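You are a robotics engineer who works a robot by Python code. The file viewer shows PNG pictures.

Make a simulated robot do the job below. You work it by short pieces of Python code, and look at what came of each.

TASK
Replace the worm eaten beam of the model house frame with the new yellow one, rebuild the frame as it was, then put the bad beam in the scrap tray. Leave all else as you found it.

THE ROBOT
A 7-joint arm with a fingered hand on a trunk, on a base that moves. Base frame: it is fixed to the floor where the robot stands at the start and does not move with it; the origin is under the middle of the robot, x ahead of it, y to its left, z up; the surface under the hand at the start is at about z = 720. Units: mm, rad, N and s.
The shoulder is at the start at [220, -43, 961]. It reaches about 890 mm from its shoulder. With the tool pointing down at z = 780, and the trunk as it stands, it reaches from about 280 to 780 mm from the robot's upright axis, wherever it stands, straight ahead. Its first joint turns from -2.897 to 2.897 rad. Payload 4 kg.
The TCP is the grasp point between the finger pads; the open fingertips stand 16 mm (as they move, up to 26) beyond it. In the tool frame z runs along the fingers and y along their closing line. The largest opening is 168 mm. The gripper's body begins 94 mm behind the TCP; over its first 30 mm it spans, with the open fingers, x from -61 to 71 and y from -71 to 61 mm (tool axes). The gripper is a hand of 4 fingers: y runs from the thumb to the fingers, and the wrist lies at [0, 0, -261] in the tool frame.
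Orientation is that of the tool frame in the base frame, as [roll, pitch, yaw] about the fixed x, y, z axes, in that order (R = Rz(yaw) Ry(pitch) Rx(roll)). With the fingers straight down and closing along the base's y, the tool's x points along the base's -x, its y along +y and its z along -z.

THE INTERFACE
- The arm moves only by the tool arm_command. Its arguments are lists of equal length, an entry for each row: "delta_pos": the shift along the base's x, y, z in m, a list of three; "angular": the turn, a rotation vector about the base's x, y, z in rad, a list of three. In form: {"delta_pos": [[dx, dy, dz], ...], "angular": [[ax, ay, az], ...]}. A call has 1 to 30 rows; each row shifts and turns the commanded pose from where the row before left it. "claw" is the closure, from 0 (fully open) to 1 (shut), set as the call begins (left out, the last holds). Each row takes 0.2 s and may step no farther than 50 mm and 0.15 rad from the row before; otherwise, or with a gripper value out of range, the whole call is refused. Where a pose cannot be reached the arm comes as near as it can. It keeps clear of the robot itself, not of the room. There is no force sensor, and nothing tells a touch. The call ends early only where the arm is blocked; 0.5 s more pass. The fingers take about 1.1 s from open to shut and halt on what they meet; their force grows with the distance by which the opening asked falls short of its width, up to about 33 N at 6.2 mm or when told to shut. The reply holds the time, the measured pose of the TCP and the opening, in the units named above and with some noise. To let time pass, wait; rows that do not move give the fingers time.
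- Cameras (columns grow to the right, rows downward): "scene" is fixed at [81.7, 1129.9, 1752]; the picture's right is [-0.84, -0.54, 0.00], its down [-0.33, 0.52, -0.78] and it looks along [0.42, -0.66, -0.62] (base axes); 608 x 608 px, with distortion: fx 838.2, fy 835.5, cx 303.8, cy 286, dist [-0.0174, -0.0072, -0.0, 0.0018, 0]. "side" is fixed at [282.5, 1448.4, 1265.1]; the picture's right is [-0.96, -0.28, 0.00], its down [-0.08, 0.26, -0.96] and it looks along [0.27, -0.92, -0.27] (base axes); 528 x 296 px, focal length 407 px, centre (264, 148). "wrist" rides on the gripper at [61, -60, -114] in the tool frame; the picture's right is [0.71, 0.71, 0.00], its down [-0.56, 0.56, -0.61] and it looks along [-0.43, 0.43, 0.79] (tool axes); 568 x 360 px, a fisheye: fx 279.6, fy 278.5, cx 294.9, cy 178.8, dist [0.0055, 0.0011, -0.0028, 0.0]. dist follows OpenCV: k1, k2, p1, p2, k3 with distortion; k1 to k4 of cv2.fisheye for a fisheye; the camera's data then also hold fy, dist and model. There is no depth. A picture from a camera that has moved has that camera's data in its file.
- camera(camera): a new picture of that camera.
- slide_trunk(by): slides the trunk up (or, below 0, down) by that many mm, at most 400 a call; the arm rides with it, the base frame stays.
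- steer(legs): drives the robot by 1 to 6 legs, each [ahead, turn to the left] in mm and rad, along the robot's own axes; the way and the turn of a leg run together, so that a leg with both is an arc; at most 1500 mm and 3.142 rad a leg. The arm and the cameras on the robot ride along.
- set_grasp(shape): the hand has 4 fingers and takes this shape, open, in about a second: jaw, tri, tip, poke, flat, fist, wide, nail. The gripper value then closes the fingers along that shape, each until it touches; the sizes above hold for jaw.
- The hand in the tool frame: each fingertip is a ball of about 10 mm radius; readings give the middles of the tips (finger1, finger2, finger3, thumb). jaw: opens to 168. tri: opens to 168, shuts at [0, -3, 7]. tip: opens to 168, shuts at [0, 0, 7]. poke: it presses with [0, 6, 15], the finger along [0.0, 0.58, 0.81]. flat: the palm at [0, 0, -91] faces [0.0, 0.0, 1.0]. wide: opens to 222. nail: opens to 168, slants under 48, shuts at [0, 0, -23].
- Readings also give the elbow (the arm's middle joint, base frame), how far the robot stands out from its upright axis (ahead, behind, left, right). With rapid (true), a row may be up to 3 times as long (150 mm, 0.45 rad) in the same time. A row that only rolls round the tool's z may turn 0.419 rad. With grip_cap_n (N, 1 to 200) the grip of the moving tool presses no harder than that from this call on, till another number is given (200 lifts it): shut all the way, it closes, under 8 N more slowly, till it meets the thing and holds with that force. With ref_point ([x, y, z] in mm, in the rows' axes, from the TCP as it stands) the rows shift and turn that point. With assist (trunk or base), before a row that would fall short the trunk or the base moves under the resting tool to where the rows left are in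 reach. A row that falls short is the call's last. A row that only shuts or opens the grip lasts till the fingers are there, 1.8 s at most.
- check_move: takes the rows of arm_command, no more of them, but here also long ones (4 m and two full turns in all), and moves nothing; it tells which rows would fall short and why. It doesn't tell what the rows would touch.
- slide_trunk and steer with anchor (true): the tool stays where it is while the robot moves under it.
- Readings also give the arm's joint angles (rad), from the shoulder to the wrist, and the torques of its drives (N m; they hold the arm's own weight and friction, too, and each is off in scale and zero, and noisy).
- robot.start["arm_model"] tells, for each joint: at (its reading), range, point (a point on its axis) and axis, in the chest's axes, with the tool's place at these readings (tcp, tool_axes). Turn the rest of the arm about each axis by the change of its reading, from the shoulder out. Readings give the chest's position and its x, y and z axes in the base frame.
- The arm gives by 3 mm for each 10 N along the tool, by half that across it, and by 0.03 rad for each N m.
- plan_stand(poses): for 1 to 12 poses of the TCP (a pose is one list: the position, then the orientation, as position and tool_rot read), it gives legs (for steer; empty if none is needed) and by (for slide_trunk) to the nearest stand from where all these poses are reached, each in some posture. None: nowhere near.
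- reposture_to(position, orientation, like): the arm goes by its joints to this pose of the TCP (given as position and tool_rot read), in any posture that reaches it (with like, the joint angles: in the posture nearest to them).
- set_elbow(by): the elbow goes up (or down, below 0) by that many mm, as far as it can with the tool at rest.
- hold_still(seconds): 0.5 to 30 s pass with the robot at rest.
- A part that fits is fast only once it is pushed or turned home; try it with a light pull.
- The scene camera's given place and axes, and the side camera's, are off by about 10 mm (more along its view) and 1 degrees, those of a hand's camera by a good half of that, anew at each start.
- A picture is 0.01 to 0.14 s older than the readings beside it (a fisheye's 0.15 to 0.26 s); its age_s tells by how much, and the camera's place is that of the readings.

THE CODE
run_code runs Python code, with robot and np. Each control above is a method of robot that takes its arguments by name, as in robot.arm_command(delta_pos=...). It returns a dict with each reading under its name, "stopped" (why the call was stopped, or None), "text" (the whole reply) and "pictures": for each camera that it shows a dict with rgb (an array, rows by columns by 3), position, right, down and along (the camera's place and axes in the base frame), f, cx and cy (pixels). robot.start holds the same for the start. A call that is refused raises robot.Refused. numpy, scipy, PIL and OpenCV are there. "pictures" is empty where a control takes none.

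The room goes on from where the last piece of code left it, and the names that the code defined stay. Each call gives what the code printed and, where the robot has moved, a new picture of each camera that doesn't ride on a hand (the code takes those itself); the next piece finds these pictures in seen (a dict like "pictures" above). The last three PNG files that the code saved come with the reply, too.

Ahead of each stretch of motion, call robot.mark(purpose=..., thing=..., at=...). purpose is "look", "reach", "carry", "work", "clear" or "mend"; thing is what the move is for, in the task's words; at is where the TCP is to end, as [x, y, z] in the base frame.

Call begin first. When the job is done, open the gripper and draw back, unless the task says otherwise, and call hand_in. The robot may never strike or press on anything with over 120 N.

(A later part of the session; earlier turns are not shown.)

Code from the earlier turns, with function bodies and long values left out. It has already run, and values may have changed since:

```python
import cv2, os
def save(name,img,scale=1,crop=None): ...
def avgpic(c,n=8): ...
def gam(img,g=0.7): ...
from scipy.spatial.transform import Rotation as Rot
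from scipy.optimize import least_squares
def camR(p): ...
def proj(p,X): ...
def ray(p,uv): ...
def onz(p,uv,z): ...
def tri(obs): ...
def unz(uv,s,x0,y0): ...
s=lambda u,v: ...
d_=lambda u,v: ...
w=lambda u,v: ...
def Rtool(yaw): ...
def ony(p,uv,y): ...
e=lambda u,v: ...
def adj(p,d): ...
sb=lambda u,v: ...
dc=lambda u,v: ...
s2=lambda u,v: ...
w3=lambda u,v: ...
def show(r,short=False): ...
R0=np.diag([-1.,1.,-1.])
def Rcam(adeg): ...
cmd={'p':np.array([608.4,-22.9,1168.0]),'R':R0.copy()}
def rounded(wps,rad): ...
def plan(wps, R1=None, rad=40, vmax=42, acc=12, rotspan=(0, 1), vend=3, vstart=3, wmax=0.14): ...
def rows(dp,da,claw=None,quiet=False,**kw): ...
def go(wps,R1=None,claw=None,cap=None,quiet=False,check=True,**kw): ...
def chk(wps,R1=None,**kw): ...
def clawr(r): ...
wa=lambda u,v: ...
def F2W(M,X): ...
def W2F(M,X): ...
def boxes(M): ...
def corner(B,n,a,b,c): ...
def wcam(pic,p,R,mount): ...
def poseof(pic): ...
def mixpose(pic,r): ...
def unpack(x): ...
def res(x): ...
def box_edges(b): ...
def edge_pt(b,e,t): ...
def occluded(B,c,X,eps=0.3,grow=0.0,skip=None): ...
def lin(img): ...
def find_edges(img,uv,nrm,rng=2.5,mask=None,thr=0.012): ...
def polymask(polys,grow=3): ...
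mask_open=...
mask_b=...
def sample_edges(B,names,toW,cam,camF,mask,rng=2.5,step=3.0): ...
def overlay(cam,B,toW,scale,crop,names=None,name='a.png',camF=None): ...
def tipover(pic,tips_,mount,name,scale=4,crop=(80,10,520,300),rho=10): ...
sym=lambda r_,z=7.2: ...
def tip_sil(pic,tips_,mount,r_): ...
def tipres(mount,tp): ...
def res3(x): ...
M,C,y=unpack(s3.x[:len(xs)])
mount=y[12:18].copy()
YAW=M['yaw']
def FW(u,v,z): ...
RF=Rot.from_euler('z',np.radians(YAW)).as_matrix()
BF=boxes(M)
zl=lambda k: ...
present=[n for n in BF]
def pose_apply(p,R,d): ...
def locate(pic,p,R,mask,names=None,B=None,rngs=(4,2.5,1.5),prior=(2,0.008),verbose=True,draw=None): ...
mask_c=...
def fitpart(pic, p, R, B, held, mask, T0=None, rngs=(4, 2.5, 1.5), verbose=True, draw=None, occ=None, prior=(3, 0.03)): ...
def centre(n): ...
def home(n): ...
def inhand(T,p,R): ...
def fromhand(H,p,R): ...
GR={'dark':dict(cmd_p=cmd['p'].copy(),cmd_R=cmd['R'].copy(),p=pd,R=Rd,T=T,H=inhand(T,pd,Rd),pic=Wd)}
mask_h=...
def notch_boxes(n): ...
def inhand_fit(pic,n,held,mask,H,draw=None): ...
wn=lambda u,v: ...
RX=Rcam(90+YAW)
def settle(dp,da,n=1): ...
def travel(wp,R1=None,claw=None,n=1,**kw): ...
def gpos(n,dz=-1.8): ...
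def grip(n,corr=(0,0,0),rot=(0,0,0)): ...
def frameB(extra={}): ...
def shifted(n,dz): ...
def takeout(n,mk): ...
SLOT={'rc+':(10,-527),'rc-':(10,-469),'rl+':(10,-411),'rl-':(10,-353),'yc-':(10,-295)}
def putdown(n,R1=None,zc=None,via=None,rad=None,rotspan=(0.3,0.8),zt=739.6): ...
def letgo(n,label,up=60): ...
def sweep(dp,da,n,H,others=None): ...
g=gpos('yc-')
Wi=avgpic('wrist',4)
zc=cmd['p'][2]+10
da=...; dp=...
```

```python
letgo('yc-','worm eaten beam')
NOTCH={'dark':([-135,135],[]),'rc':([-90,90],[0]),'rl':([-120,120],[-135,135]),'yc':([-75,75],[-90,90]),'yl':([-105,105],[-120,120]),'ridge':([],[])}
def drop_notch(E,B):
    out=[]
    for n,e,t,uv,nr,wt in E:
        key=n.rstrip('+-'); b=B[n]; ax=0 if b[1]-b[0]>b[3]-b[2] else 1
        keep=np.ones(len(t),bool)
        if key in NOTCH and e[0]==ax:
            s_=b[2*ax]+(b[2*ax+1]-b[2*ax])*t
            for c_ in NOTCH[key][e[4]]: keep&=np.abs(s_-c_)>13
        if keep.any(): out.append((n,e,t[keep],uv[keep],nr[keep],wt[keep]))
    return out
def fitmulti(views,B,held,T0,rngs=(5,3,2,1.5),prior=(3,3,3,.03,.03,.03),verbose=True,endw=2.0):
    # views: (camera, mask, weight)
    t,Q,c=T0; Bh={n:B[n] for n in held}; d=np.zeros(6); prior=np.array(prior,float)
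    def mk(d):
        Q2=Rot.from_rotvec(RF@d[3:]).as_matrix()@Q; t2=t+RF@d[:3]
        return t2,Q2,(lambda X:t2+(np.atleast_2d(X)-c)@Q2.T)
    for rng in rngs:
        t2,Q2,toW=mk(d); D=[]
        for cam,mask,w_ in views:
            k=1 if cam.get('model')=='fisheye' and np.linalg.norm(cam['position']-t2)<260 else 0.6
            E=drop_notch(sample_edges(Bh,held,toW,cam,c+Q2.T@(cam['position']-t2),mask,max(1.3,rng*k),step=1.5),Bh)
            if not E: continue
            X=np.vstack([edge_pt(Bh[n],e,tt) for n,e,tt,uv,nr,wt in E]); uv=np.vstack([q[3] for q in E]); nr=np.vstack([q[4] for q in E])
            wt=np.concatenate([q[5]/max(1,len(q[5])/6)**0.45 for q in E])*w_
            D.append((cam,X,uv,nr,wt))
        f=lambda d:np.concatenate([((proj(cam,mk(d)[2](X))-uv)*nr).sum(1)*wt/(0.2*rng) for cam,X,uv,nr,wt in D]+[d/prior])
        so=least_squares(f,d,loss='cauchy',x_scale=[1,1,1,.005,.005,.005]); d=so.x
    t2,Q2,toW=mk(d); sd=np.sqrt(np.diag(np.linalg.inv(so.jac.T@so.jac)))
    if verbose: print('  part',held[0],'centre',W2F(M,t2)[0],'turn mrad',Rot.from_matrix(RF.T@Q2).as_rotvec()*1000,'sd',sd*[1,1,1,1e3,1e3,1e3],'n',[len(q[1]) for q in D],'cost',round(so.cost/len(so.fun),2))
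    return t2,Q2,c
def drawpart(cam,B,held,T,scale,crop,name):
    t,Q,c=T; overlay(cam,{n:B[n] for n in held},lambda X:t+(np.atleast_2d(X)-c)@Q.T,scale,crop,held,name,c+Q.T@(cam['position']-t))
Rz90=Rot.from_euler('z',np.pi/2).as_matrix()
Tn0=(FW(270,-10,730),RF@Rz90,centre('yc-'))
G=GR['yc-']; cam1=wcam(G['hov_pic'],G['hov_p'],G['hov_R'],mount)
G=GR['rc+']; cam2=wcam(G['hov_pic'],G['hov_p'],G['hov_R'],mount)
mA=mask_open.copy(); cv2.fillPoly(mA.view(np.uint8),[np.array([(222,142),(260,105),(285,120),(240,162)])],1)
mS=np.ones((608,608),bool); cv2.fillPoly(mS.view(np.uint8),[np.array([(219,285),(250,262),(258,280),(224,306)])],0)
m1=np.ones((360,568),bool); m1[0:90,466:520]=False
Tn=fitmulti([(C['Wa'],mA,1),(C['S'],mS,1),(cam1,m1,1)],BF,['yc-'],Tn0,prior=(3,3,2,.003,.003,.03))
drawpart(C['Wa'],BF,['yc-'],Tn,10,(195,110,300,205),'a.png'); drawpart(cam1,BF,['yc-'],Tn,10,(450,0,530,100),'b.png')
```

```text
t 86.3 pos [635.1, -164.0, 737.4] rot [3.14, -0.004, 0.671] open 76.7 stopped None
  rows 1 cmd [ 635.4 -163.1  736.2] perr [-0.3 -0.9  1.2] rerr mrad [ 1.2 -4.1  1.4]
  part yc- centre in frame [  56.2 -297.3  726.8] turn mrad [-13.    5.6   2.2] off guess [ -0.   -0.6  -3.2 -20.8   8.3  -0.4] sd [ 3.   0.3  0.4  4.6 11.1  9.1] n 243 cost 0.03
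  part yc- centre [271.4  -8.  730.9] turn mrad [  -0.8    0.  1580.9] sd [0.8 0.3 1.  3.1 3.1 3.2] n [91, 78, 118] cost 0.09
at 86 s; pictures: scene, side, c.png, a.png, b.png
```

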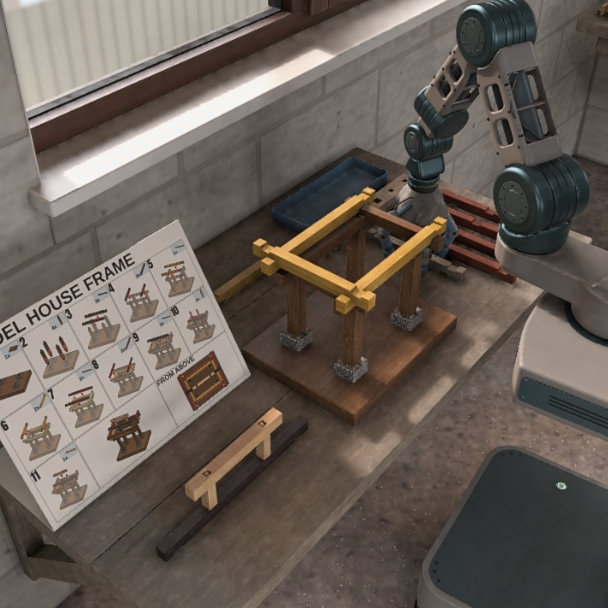

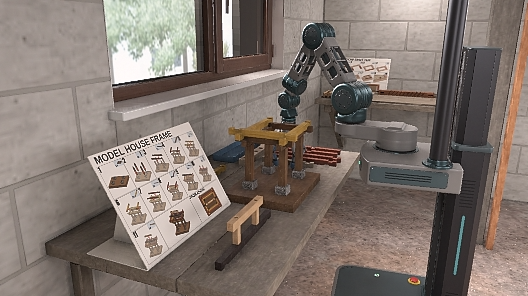

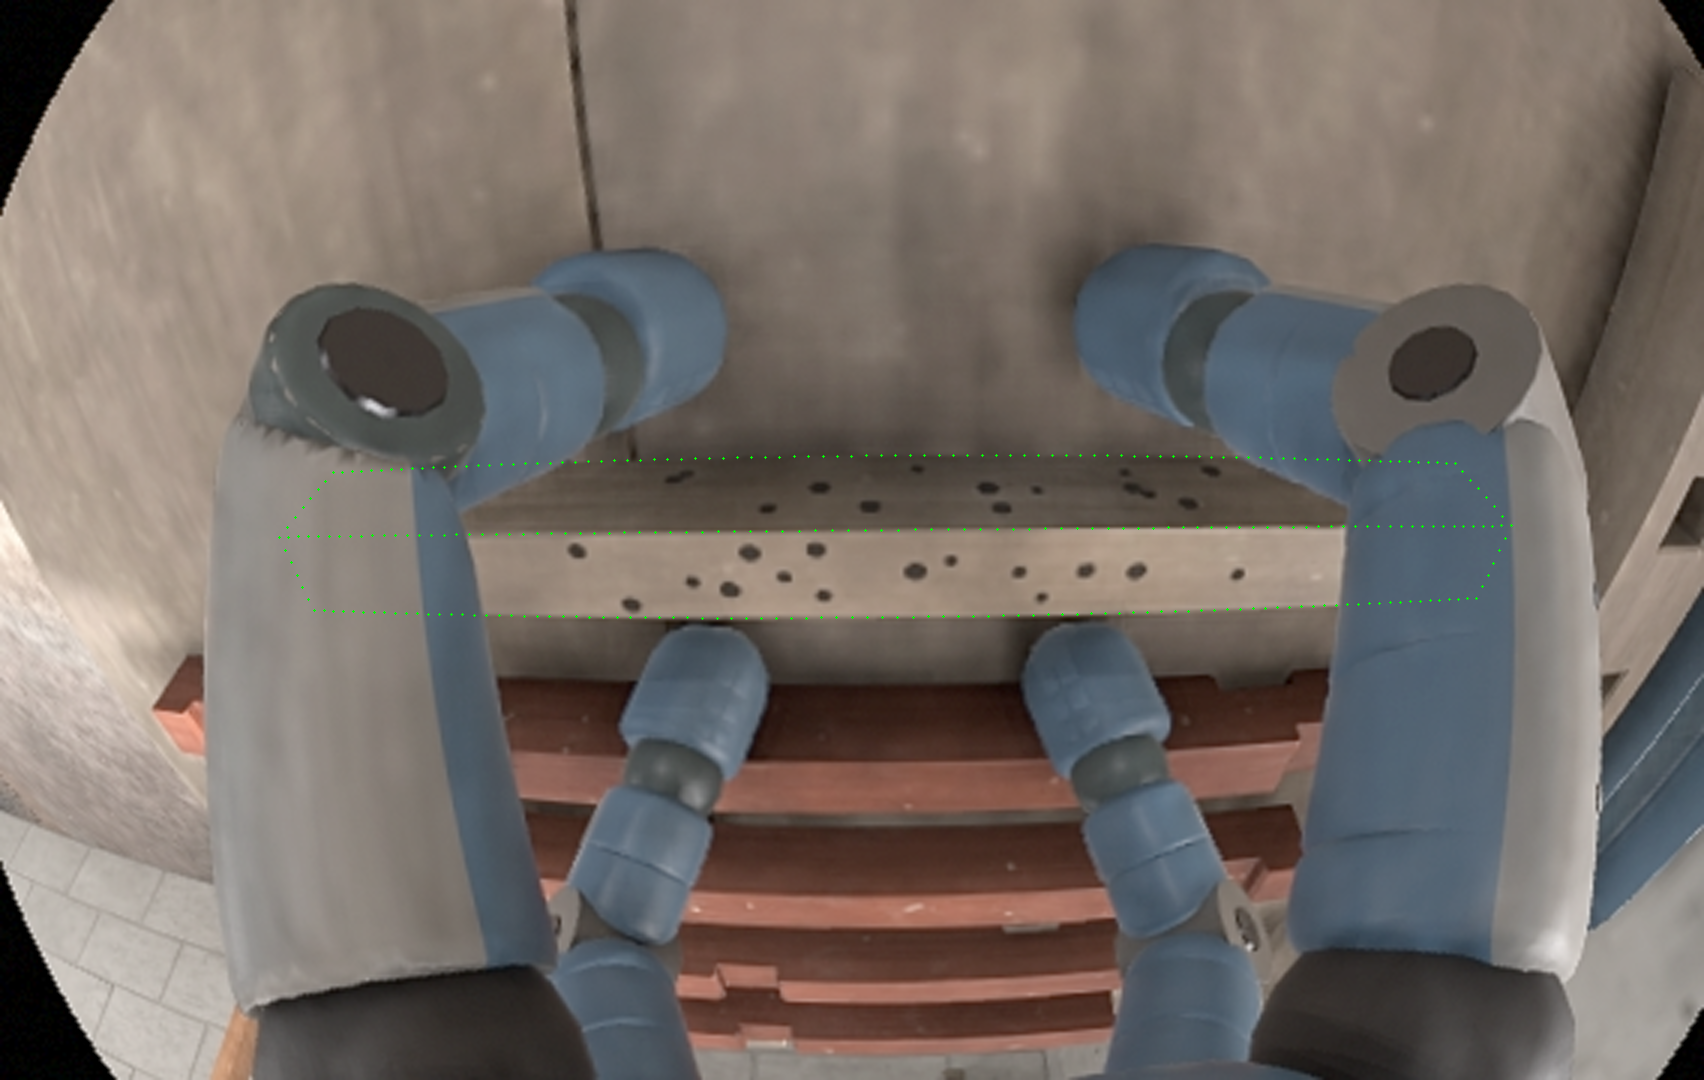

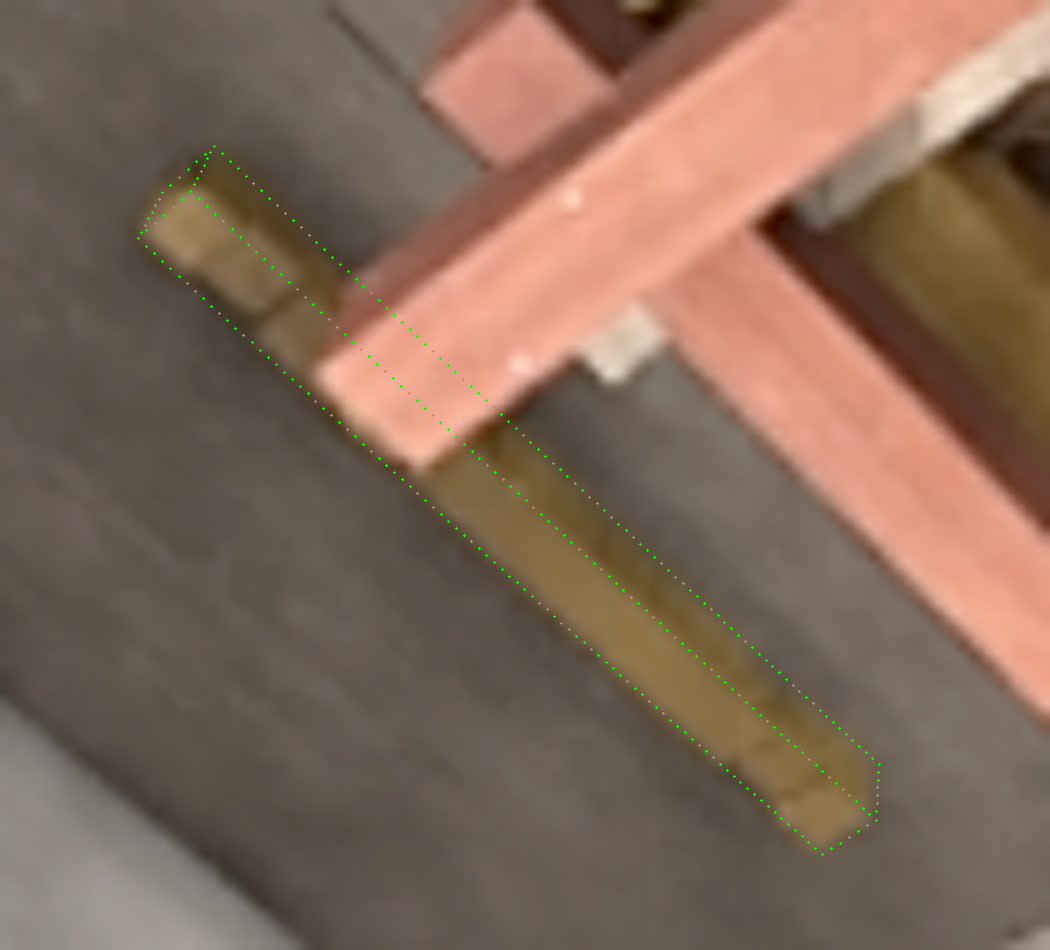

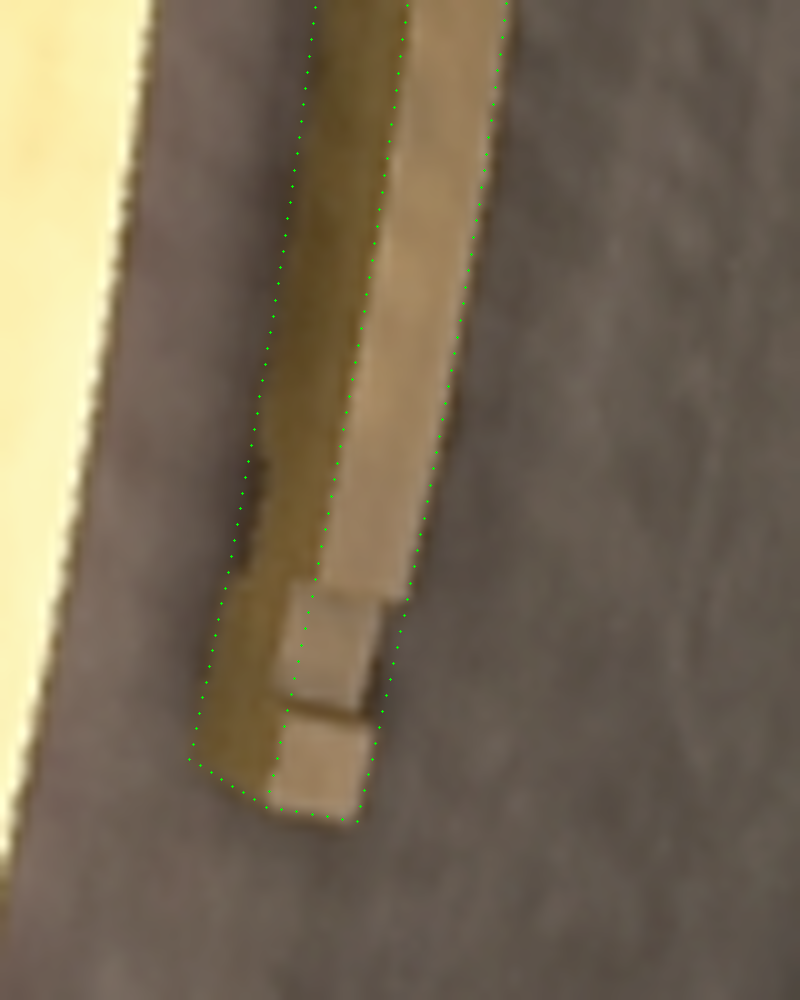

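```python
g=FW(271.4,-8,738.5); Rn=Rcam(180+YAW+0.5)
robot.mark(purpose='reach',thing='new yellow beam',at=g.tolist())
wp=[cmd['p']*[1,1,0]+[0,0,835],FW(255,-275,835),g*[1,1,0]+[0,0,835],g]
kw=dict(rad=[(55,70),110,(90,60)],vmax=45,acc=11,rotspan=(0.15,0.85))
dp,da=plan(wp,Rn,**kw)
print(len(dp)); o=sweep(dp,da,'yc-',(np.array([0,0,-50.]),np.zeros((3,3)),centre('yc-')))
r=travel(wp,Rn,n=2,**kw)
Wn=avgpic('wrist',4); Sn=avgpic('scene',2); Dn=avgpic('side',2)
camn=wcam(Wn,cmd['p'],cmd['R'],mount)
Tn2=fitmulti([(camn,mask_b,1)],BF,['yc-'],Tn,prior=(3,1,3,.004,.004,.03))
drawpart(camn,BF,['yc-'],Tn2,3,(0,0,568,360),'a.png')
save('b.png',gam(Dn['rgb']),6,(170,50,370,220))
```

```text
21
Traceback (most recent call last):
  File "code40", line 7, in <module>
    print(len(dp)); o=sweep(dp,da,'yc-',(np.array([0,0,-50.]),np.zeros((3,3)),centre('yc-')))
                      ~~~~~^^^^^^^^^^^^^^^^^^^^^^^^^^^^^^^^^^^^^^^^^^^^^^^^^^^^^^^^^^^^^^^^^^
  File "code34", line 19, in sweep
    print('min to J1 (high part)',out[hi,3].min().round(),'all',out[:,3].min().round(),'beam-frame',out[:,4].min().round(),out[4:-4,4].min().round(),'camera-frame',out[:,5].min().round()); return out
                                  ~~~~~~~~~~~~~^^
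ValueError: zero-size array to reduction operation minimum which has no identity
at 86 s; pictures: none, as the robot has not moved
```

```python
def handclear(dp,da,B=None):
    # least distance of the hand (fingers, body, camera, wrist as balls) from the frame's parts
    p=cmd['p'].copy(); R=cmd['R'].copy(); B={k:BF[k] for k in present} if B is None else B; out=[]
    balls=[([72,-72,-122],22),([0,0,-110],58),([0,0,-180],38),([0,0,-261],55)]+[(np.array(t)*[1,1,0]*68/42+[0,0,-38],16) for t in sym(42)]+[(t,13) for t in sym(43)]
    Pb=np.array([b[0] for b in balls],float); rb_=np.array([b[1] for b in balls])
    for a,w_ in zip(dp,da):
        for k in range(2):
            p=p+a/2; R=Rot.from_rotvec(w_/2).as_matrix()@R; Xf=W2F(M,p+Pb@R.T)
            out.append(np.min([np.linalg.norm(np.maximum(0,np.maximum(np.array(bb[0::2])-Xf,Xf-np.array(bb[1::2]))),axis=1)-rb_ for bb in B.values()],axis=0))
    out=np.array(out); print('clearance cam/body/neck/wrist',out[:,:4].min(0),'knuckles',out[:,4:8].min().round(),'tips',out[:,8:].min().round()); return out
o=handclear(dp,da,{**frameB(),'posts':(-72,72,-102,102,720,920)})
assert o.min()>12
r=travel(wp,Rn,n=2,**kw)
Wn=avgpic('wrist',4); Sn=avgpic('scene',2); Dn=avgpic('side',2)
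camn=wcam(Wn,cmd['p'],cmd['R'],mount)
Tn2=fitmulti([(camn,mask_b,1)],BF,['yc-'],Tn,prior=(3,1,3,.004,.004,.03))
drawpart(camn,BF,['yc-'],Tn2,3,(0,0,568,360),'a.png')
save('b.png',gam(Dn['rgb']),6,(170,50,370,220))
```

```text
clearance cam/body/neck/wrist [ 22.9  88.4 112.4 103.1] knuckles 76.0 tips 92.0
t 91.1 pos [884.7, 98.3, 738.2] rot [-3.141, -0.001, 2.251] open 63.7 stopped None
  tips [[41.1, 0.1, 7.0], [0.2, 41.5, 6.4], [-40.6, 0.0, 5.6], [0.1, -40.3, 6.5]]
  q [-0.038, -0.14, 1.134, 0.99, -0.002, 1.018, -0.499] elbow [627.1, 50.8, 1120.9] chest [151.4, -0.4, 1041.6]
  tau [0.37, -0.17, -17.95, -5.78, 0.0, -0.04, 0.03]
  rows 23 cmd [883.6  97.  738.5] perr [ 1.1  1.3 -0.3] rerr mrad [0.4 1.1 1.9]
  part yc- centre [271.6  -8.  728.3] turn mrad [  -2.5   -0.8 1570.2] sd [0.3 1.  0.4 3.9 3.5 3.5] n [310] cost 0.02
at 91 s; pictures: scene, side, a.png, b.png
```

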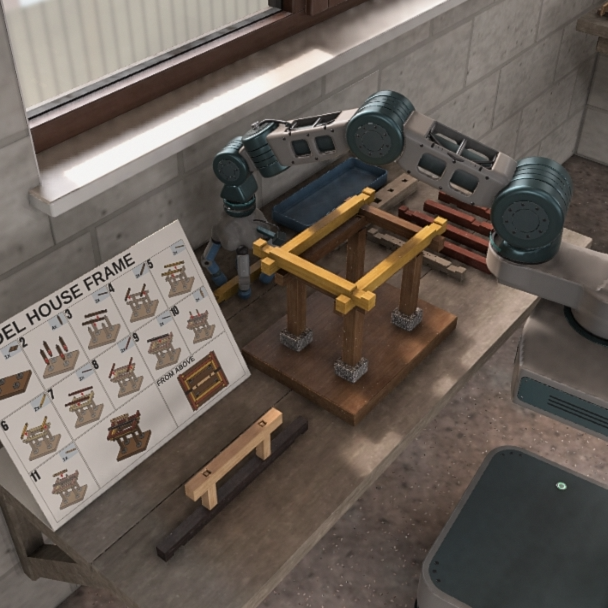

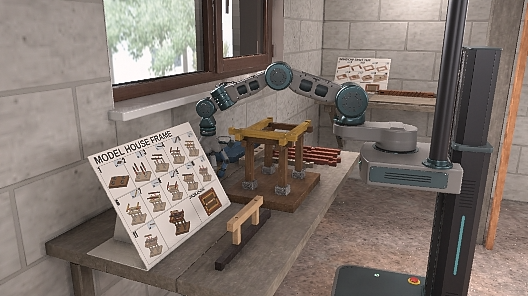

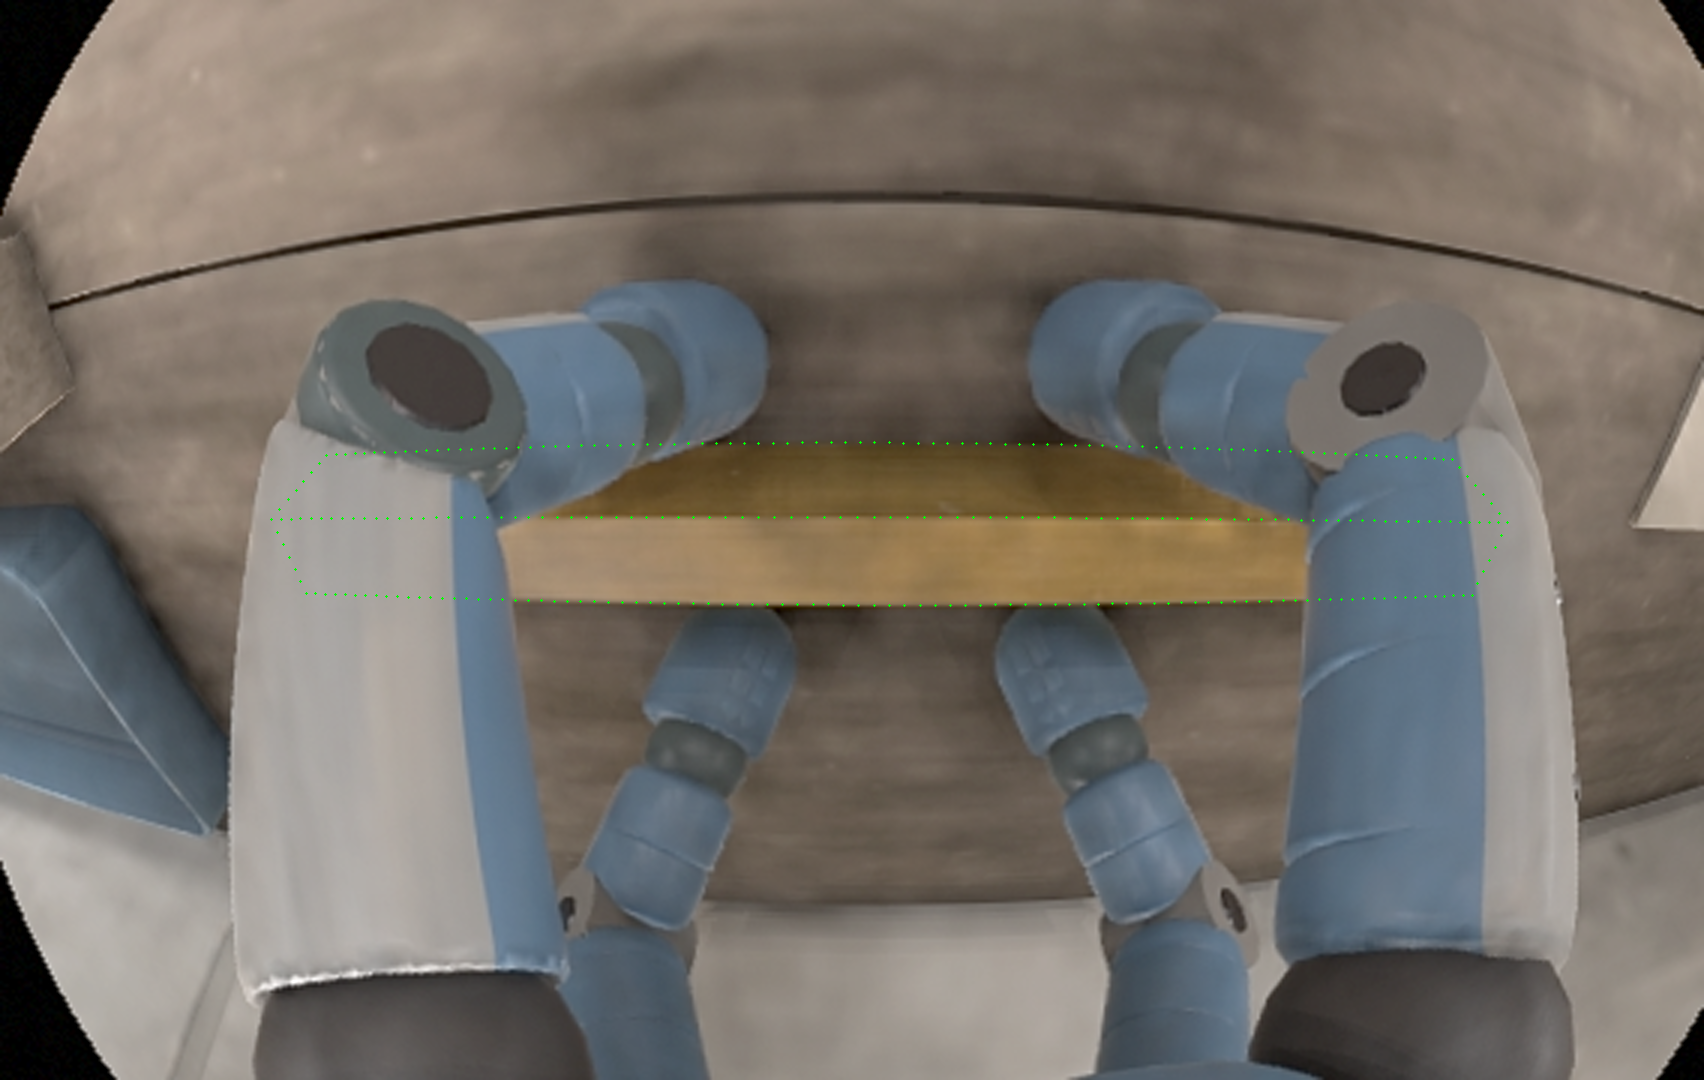

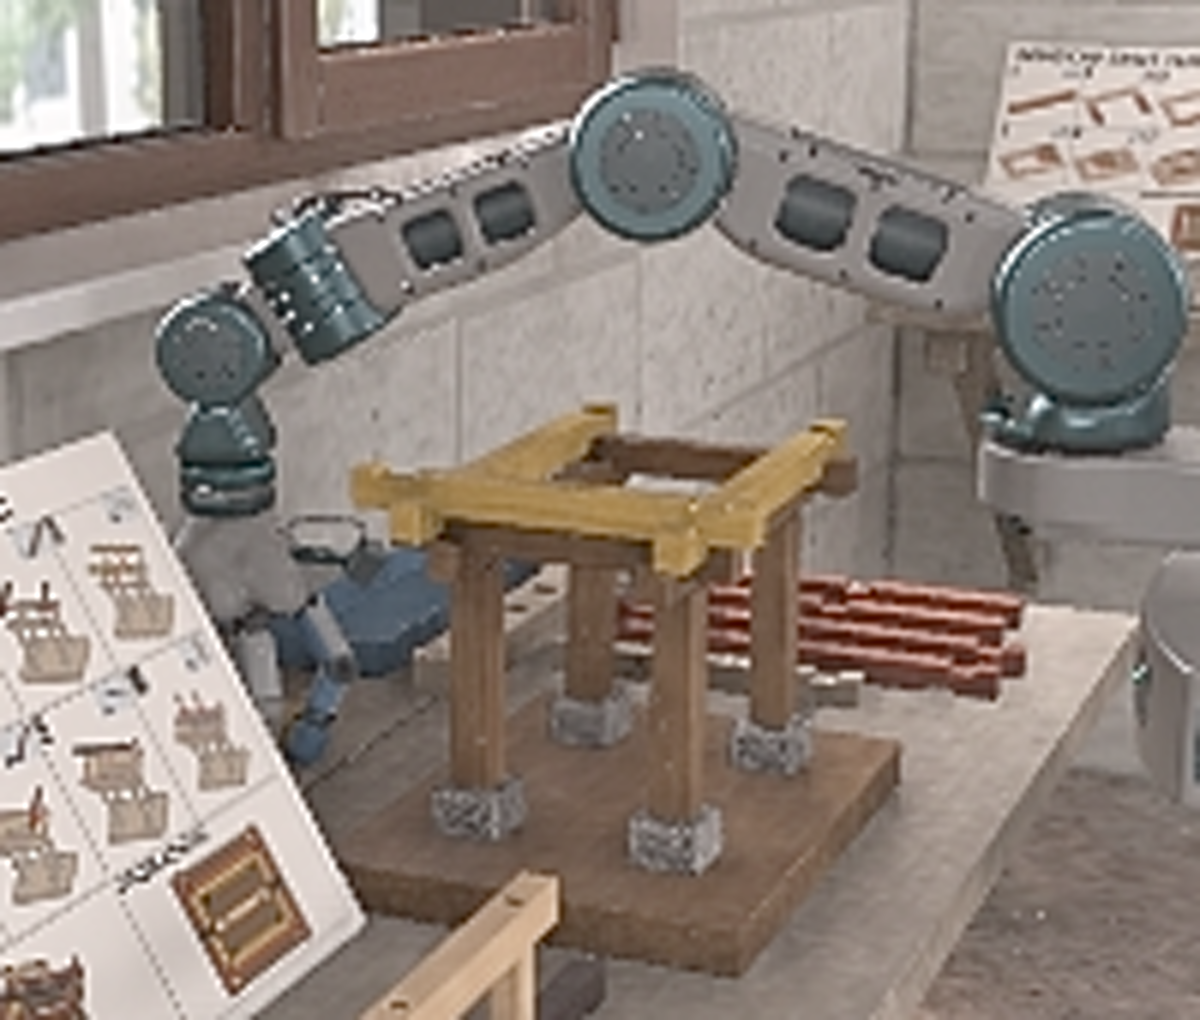

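```python
r=rows([[0,0,-0.7]]+[[0,0,0]]*7,[[0,0,-0.009]]+[[0,0,0]]*7,claw=1.0,grip_cap_n=14)
Wo=avgpic('wrist',4)
camo=wcam(Wo,cmd['p'],cmd['R'],mount)
mask_hc=mask_h|mask_c
To=fitmulti([(camo,mask_h,1)],BF,['yc-'],Tn2,prior=(3,3,3,.004,.01,.03))
drawpart(camo,BF,['yc-'],To,3,(0,0,568,360),'a.png')
print(W2F(M,cmd['p']))
```

```text
t 93.2 pos [884.2, 98.1, 738.0] rot [3.14, -0.002, 2.24] open 27.5 stopped None
  tips [[21.1, -0.1, 6.7], [0.2, 23.1, 7.0], [-25.0, -0.5, 6.2], [-0.6, -20.5, 6.1]]
  q [-0.038, -0.14, 1.131, 0.997, -0.002, 1.014, -0.49] elbow [626.5, 50.4, 1121.1] chest [151.4, -0.4, 1041.6]
  tau [-0.05, -0.06, -17.07, -5.94, 0.14, 0.16, 0.03]
  rows 8 cmd [883.6  97.  737.8] perr [0.6 1.1 0.2] rerr mrad [ 2.6 -0.  -0.1]
  part yc- centre [273.2  -9.7 729. ] turn mrad [   2.3    6.4 1600.7] sd [0.1 0.5 0.1 4.1 4.8 3. ] n [206] cost 0.11
[[271.4  -8.  737.8]]
at 93 s; pictures: scene, side, a.png
```

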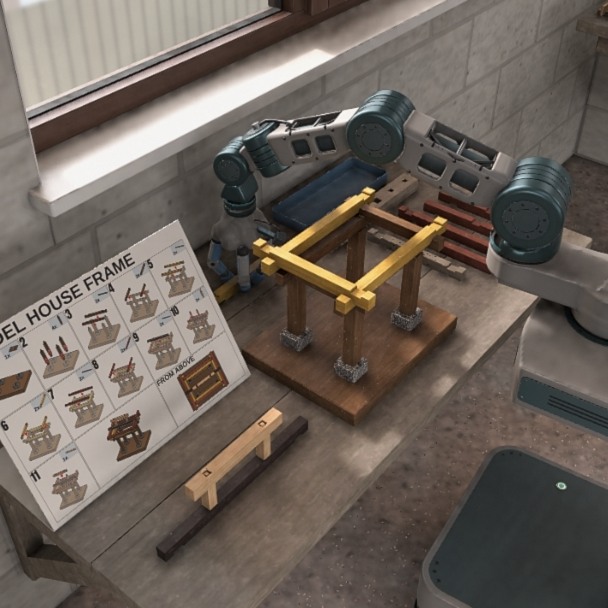

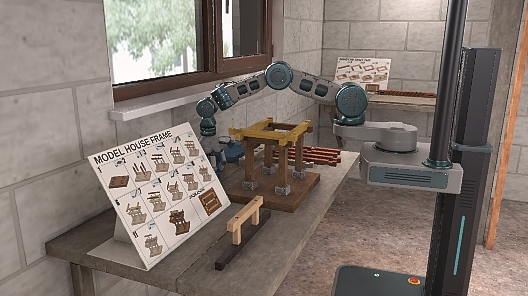

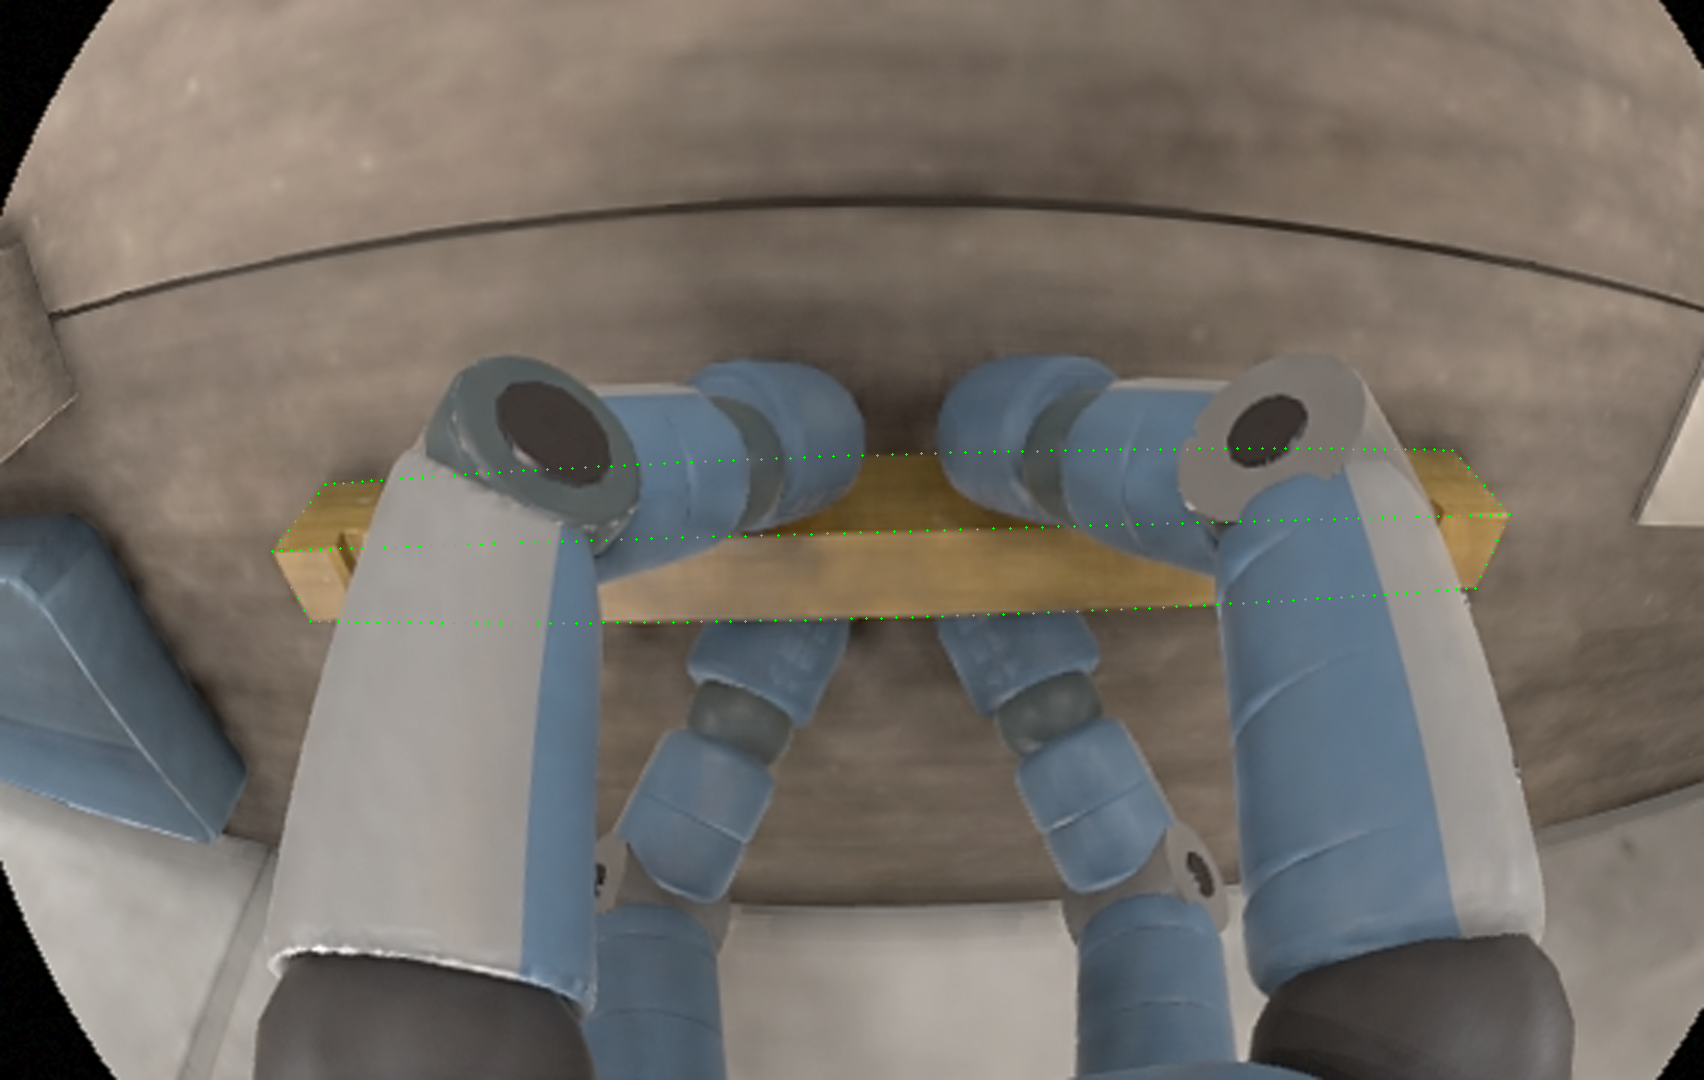

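```python
def target_for(H,n,dz,tilt=False):
    # hand pose that puts the part dz over its seat; the hand stays upright unless tilt
    t,Q,c=home(n); R=Q@H[1].T
    if not tilt:
        x=R[:,0]; R=Rot.from_euler('z',np.arctan2(x[1],x[0])-np.pi).as_matrix()@R0
    return t+[0,0,dz]-R@H[0],R
Hn=inhand(To,cmd['p'],cmd['R'])
pt,Rt=target_for(Hn,'yc-',17); pt=pt+[0.6,0,1.2]
print(W2F(M,pt),Rot.from_matrix(Rt@RX.T).as_rotvec()*1000)
wp=[cmd['p']*[1,1,0]+[0,0,800],FW(255,-25,1012),pt*[1,1,0]+[0,0,1012],pt]
kw=dict(rad=[30,(110,70),(70,25)],vmax=42,acc=10,rotspan=(0.3,0.92))
dp,da=plan(wp,Rt,**kw); print(len(dp)); o=sweep(dp,da,'yc-',Hn); o2=handclear(dp,da); chk(wp,Rt,**kw)
```

```text
[[   2.3 -118.2  980.3]] [  0.    0.  -30.2]
22
min to J1 (high part) 276.0 all 276.0 beam-frame 8.0 29.0 camera-frame 79.0
clearance cam/body/neck/wrist [ 61.2  92.1 149.3 139. ] knuckles 52.0 tips 21.0
22 every row is in reach
fingertips at the last pose, as now bent (base frame): [[621.0, 31.0, 973.0], [617.0, 0.0, 972.0], [584.0, 4.0, 973.0], [592.0, 35.0, 973.0]]
at 93 s; pictures: scene, side
```

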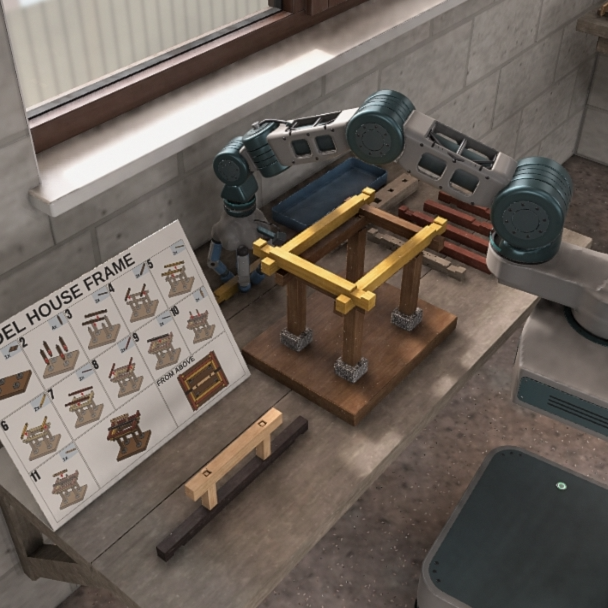

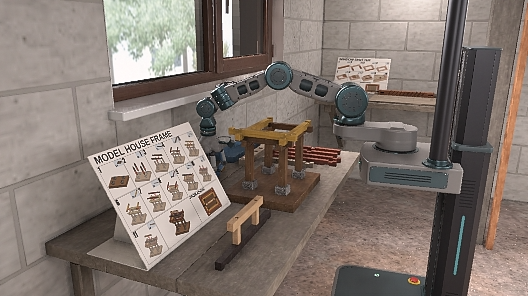

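```python
robot.mark(purpose='carry',thing='new yellow beam',at=(pt-[0,0,18]).tolist())
r=travel(wp,Rt,n=2,**kw)
def handmask(cam,p,R,shape):
    m=np.zeros(shape[:2],np.uint8)
    segs=[([0,0,-110],[0,0,-125],60),([0,0,-140],[0,0,-300],45),([40,-40,-130],[76,-76,-122],24)]
    for t in sym(1,0):
        t=np.array(t,float); segs+=[(t*44+[0,0,-95],t*58+[0,0,-40],14),(t*58+[0,0,-40],t*24+[0,0,6],15)]
    for a,b,rad in segs:
        for s_ in np.linspace(0,1,12):
            X=p+R@(np.array(a)*(1-s_)+np.array(b)*s_); u,v=proj(cam,X)[0]
            cv2.circle(m,(int(round(u)),int(round(v))),int(np.ceil(rad*cam['f']/np.dot(X-cam['position'],cam['along'])))+1,1,-1)
    return m>0
def armmask(cam,r,shape):
    m=np.zeros(shape[:2],np.uint8); q=r['joint angles']; ch=np.array(r['chest position']); j1=ch+[60,0,0]
    sh=j1+166*np.array([np.cos(q[0]),-np.sin(q[0]),0]); el=np.array(r['elbow']); wr=np.array(r['position'])+[0,0,261]
    for a,b,rad in [(sh,sh,85),(sh,el,55),(el,wr,55),(sh-[0,0,110],j1-[0,0,110],68)]:
        for s_ in np.linspace(0,1,15):
            X=a*(1-s_)+b*s_; u,v=proj(cam,X)[0]
            cv2.circle(m,(int(round(u)),int(round(v))),int(np.ceil(rad*cam['f']/np.dot(X-cam['position'],cam['along']))),1,-1)
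    return m>0
def measure(n,H,held=None,mask=None,crop=(230,130,490,330),draw=True):
    held=held or [n]; mask=mask_h if mask is None else mask
    W=avgpic('wrist',6); S=avgpic('scene',8); D=avgpic('side',8)
    T=fromhand(H,cmd['p'],cmd['R']); dz=T[0][2]-home(n)[0][2]
    p,R,d=locate(W,cmd['p'],cmd['R'],mask,names=[k for k in present if k!='base'],B=frameB({k:shifted(k,dz) for k in held}),prior=(2,0.004))
    cw=wcam(W,p,R,mount); cs=dict(C['S'],rgb=S['rgb']); cd=dict(C['D'],rgb=D['rgb'])
    ms=handmask(cs,p,R,S['rgb'].shape)|armmask(cs,cmd['last'],S['rgb'].shape); md=handmask(cd,p,R,D['rgb'].shape)
    Tw=fitmulti([(cw,mask,1)],BF,held,fromhand(H,p,R))
    Tj=fitmulti([(cw,mask,1),(cs,ms,1),(cd,md,0.7)],BF,held,Tw,rngs=(3,2,1.5))
    print('  seat',centre(n))
    if draw:
        drawpart(cw,BF,held,Tj,3,(0,0,568,360),'a.png'); drawpart(cs,BF,held,Tj,6,crop,'b.png')
    return dict(p=p,R=R,Tw=Tw,Tj=Tj,H=inhand(Tj,p,R),cw=cw,cs=cs,cd=cd,ms=ms,md=md)
m=measure('yc-',Hn,crop=(320,150,490,270))
G=GR['yc-']; cs=dict(C['S'],rgb=G['hov_scene']['rgb'])
print('old beam at lift-off, same method:')
_=fitmulti([(wcam(G['hov_pic'],G['hov_p'],G['hov_R'],mount),mask_h,1),(cs,handmask(cs,G['hov_p'],G['hov_R'],(608,608)),1)],BF,['yc-'],G['hov_T'],rngs=(3,2,1.5))
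```

```text
t 98.5 pos [602.8, 20.0, 979.3] rot [-3.139, 0.0, 0.639] open 27.5 stopped None
  tips [[21.1, -0.1, 6.7], [-0.1, 23.4, 6.5], [-24.4, 0.3, 5.7], [-0.6, -20.5, 6.1]]
  q [-0.147, 0.176, -0.346, 2.253, -0.01, 1.234, 0.915] elbow [322.9, 24.6, 1300.3] chest [151.3, 0.3, 1040.2]
  tau [-0.28, -0.12, -3.82, -6.72, 0.02, 0.04, -0.01]
  rows 24 cmd [603.6  18.7 980.3] perr [-0.8  1.3 -1. ] rerr mrad [ 2.1  1.5 -0.4]
hand in frame [   1.6 -117.1  979.1] off cmd: mm [-0.8  1.1 -1.2] mrad [ 1.  -3.9 -3.6] sd [0.2 0.2 0.2 2.9 3.3 1.4] n 423 cost 0.17
  part yc- centre [   0.  -118.8  971.2] turn mrad [-9.1  3.5 -5.1] sd [0.7 0.1 0.1 4.5 6.3 4.5] n [209] cost 0.06
  part yc- centre [   0.7 -118.8  971.2] turn mrad [-9.4  9.2 -8.8] sd [0.2 0.1 0.1 4.4 1.6 1.2] n [208, 79, 12] cost 0.09
  seat [   0.  -120.   953.3]
old beam at lift-off, same method:
  part yc- centre [   2.2 -120.6  977.6] turn mrad [-10.5   7.5   0.8] sd [0.2 0.1 0.1 4.3 1.4 1.1] n [214, 77] cost 0.11
at 98 s; pictures: scene, side, a.png, b.png
```

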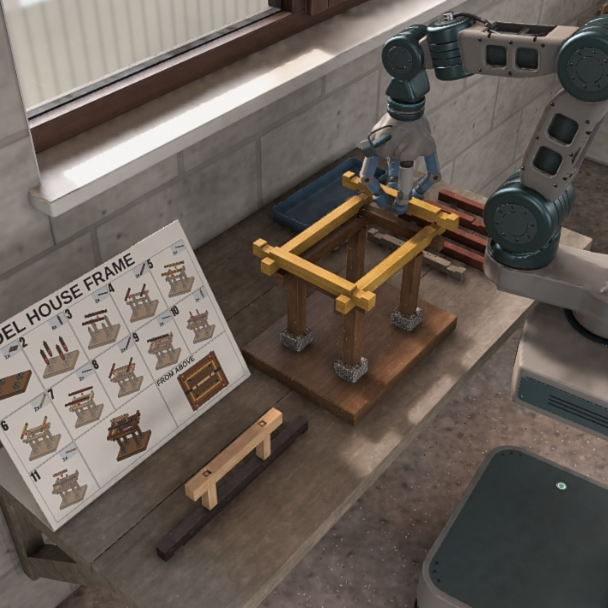

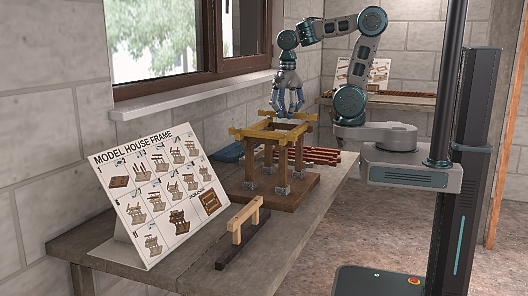

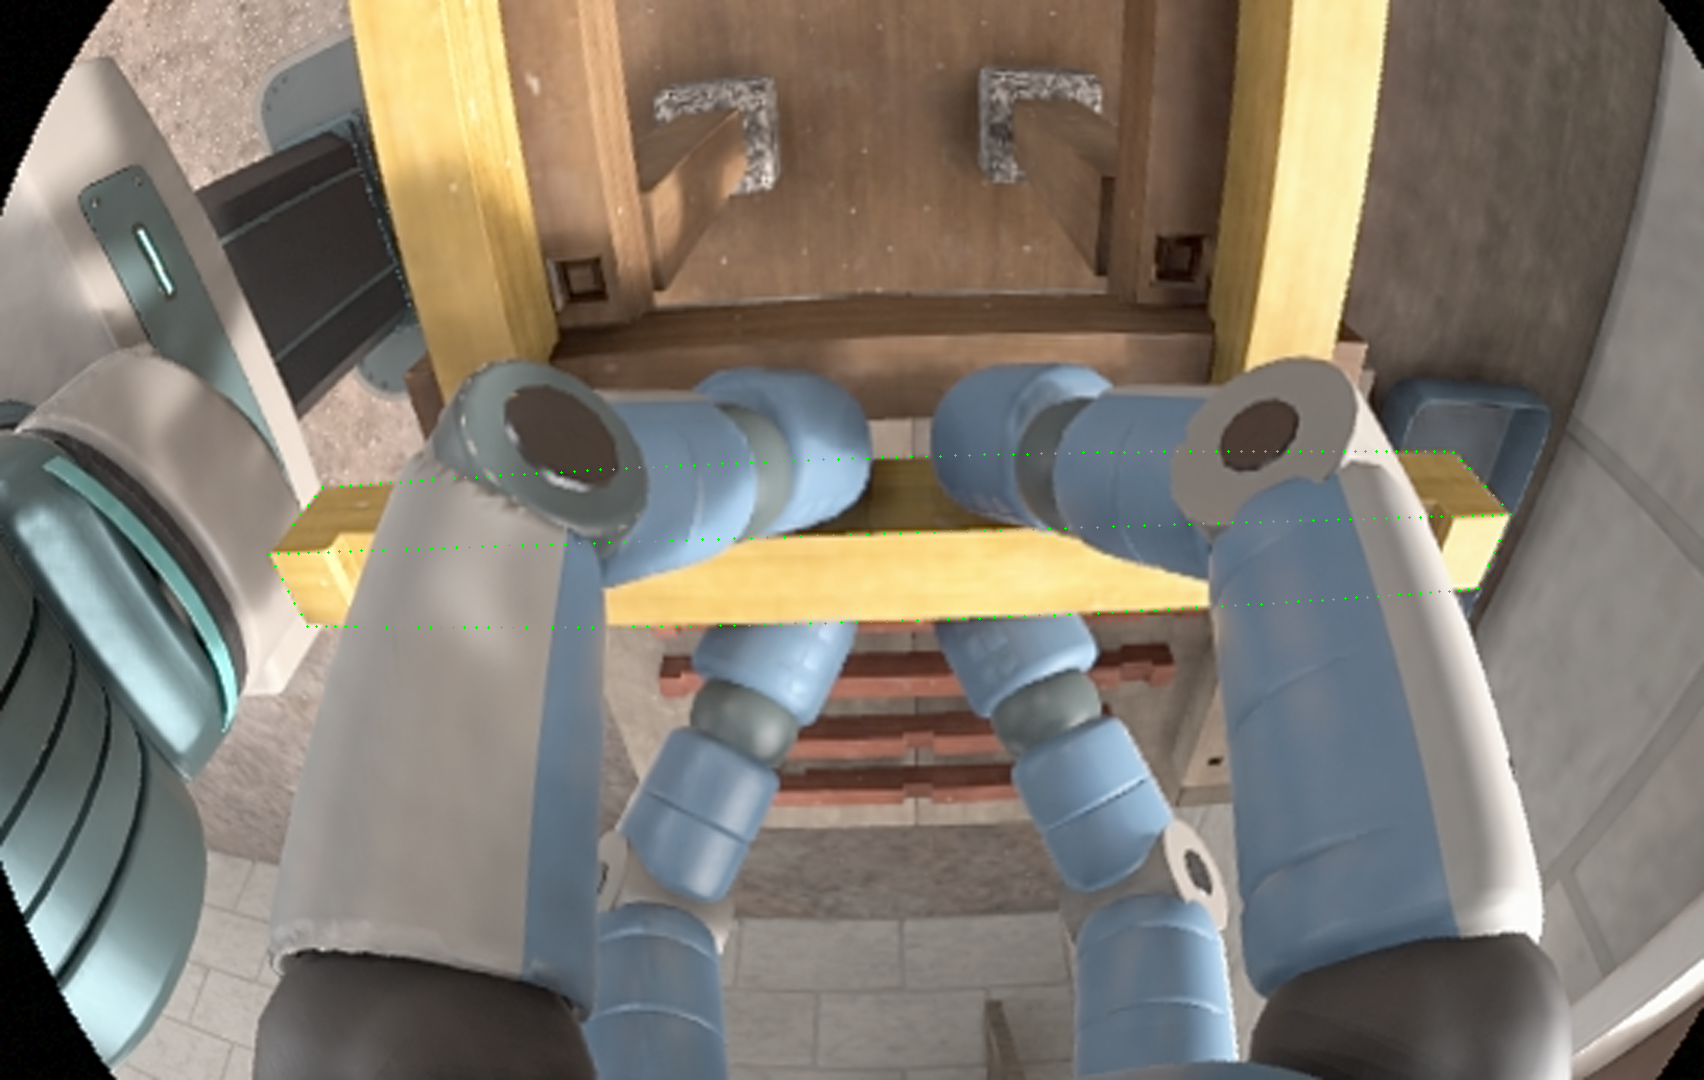

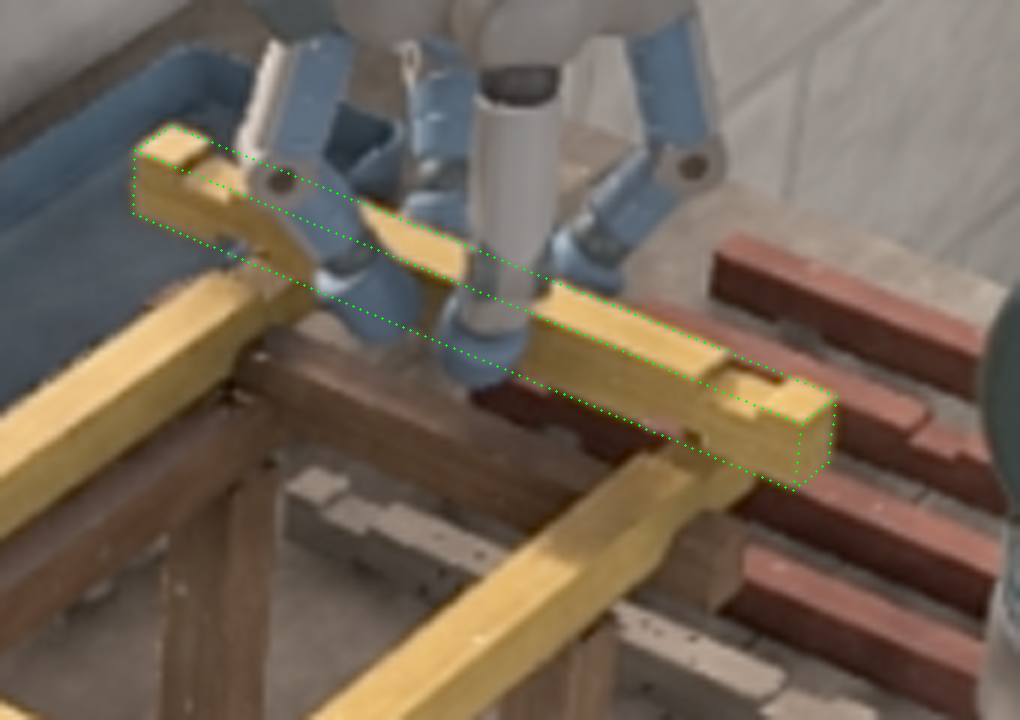

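```python
def lower(corr,rot,zs,n=2):
    k=len(zs); wgt=np.array([0.6,0.4]+[0]*(k-2))
    dp=np.outer(wgt,RF@np.r_[corr,0])+np.outer(zs,[0,0,1]); da=np.outer(wgt,RF@np.array(rot,float)/1000)
    return rows(*settle(dp,da,n))
r=lower([-0.4,-1.1],[0,-4,7],[-4,-4,-3])
m=measure('yc-',m['H'],crop=(320,150,490,270))
```

```text
t 100.0 pos [602.6, 18.6, 968.1] rot [-3.14, -0.003, 0.646] open 27.6 stopped None
  tips [[21.1, -0.1, 6.7], [-0.1, 23.4, 6.5], [-24.4, 0.3, 5.7], [-0.6, -20.5, 6.1]]
  q [-0.143, 0.175, -0.337, 2.283, -0.009, 1.196, 0.902] elbow [323.9, 24.7, 1302.1] chest [151.3, 0.3, 1040.2]
  tau [-0.2, 0.03, -4.06, -6.51, -0.02, 0.05, 0.0]
  rows 5 cmd [603.1  17.6 969.3] perr [-0.5  1.  -1.2] rerr mrad [ 3.5  2.5 -0.4]
hand in frame [   1.2 -118.3  968.7] off cmd: mm [-0.7  1.  -0.6] mrad [ 4.3 -4.3 -0.3] sd [0.2 0.2 0.2 2.9 2.5 1.1] n 405 cost 0.16
  part yc- centre [  -0.3 -120.   960.8] turn mrad [-3.3 -5.8  6.2] sd [0.8 0.1 0.1 4.5 6.3 4.5] n [209] cost 0.07
  part yc- centre [   0.6 -120.   960.9] turn mrad [-4.1  2.2  0.8] sd [0.2 0.1 0.1 4.5 1.4 1.1] n [209, 79, 12] cost 0.1
  seat [   0.  -120.   953.3]
at 100 s; pictures: scene, side, a.png, b.png
```

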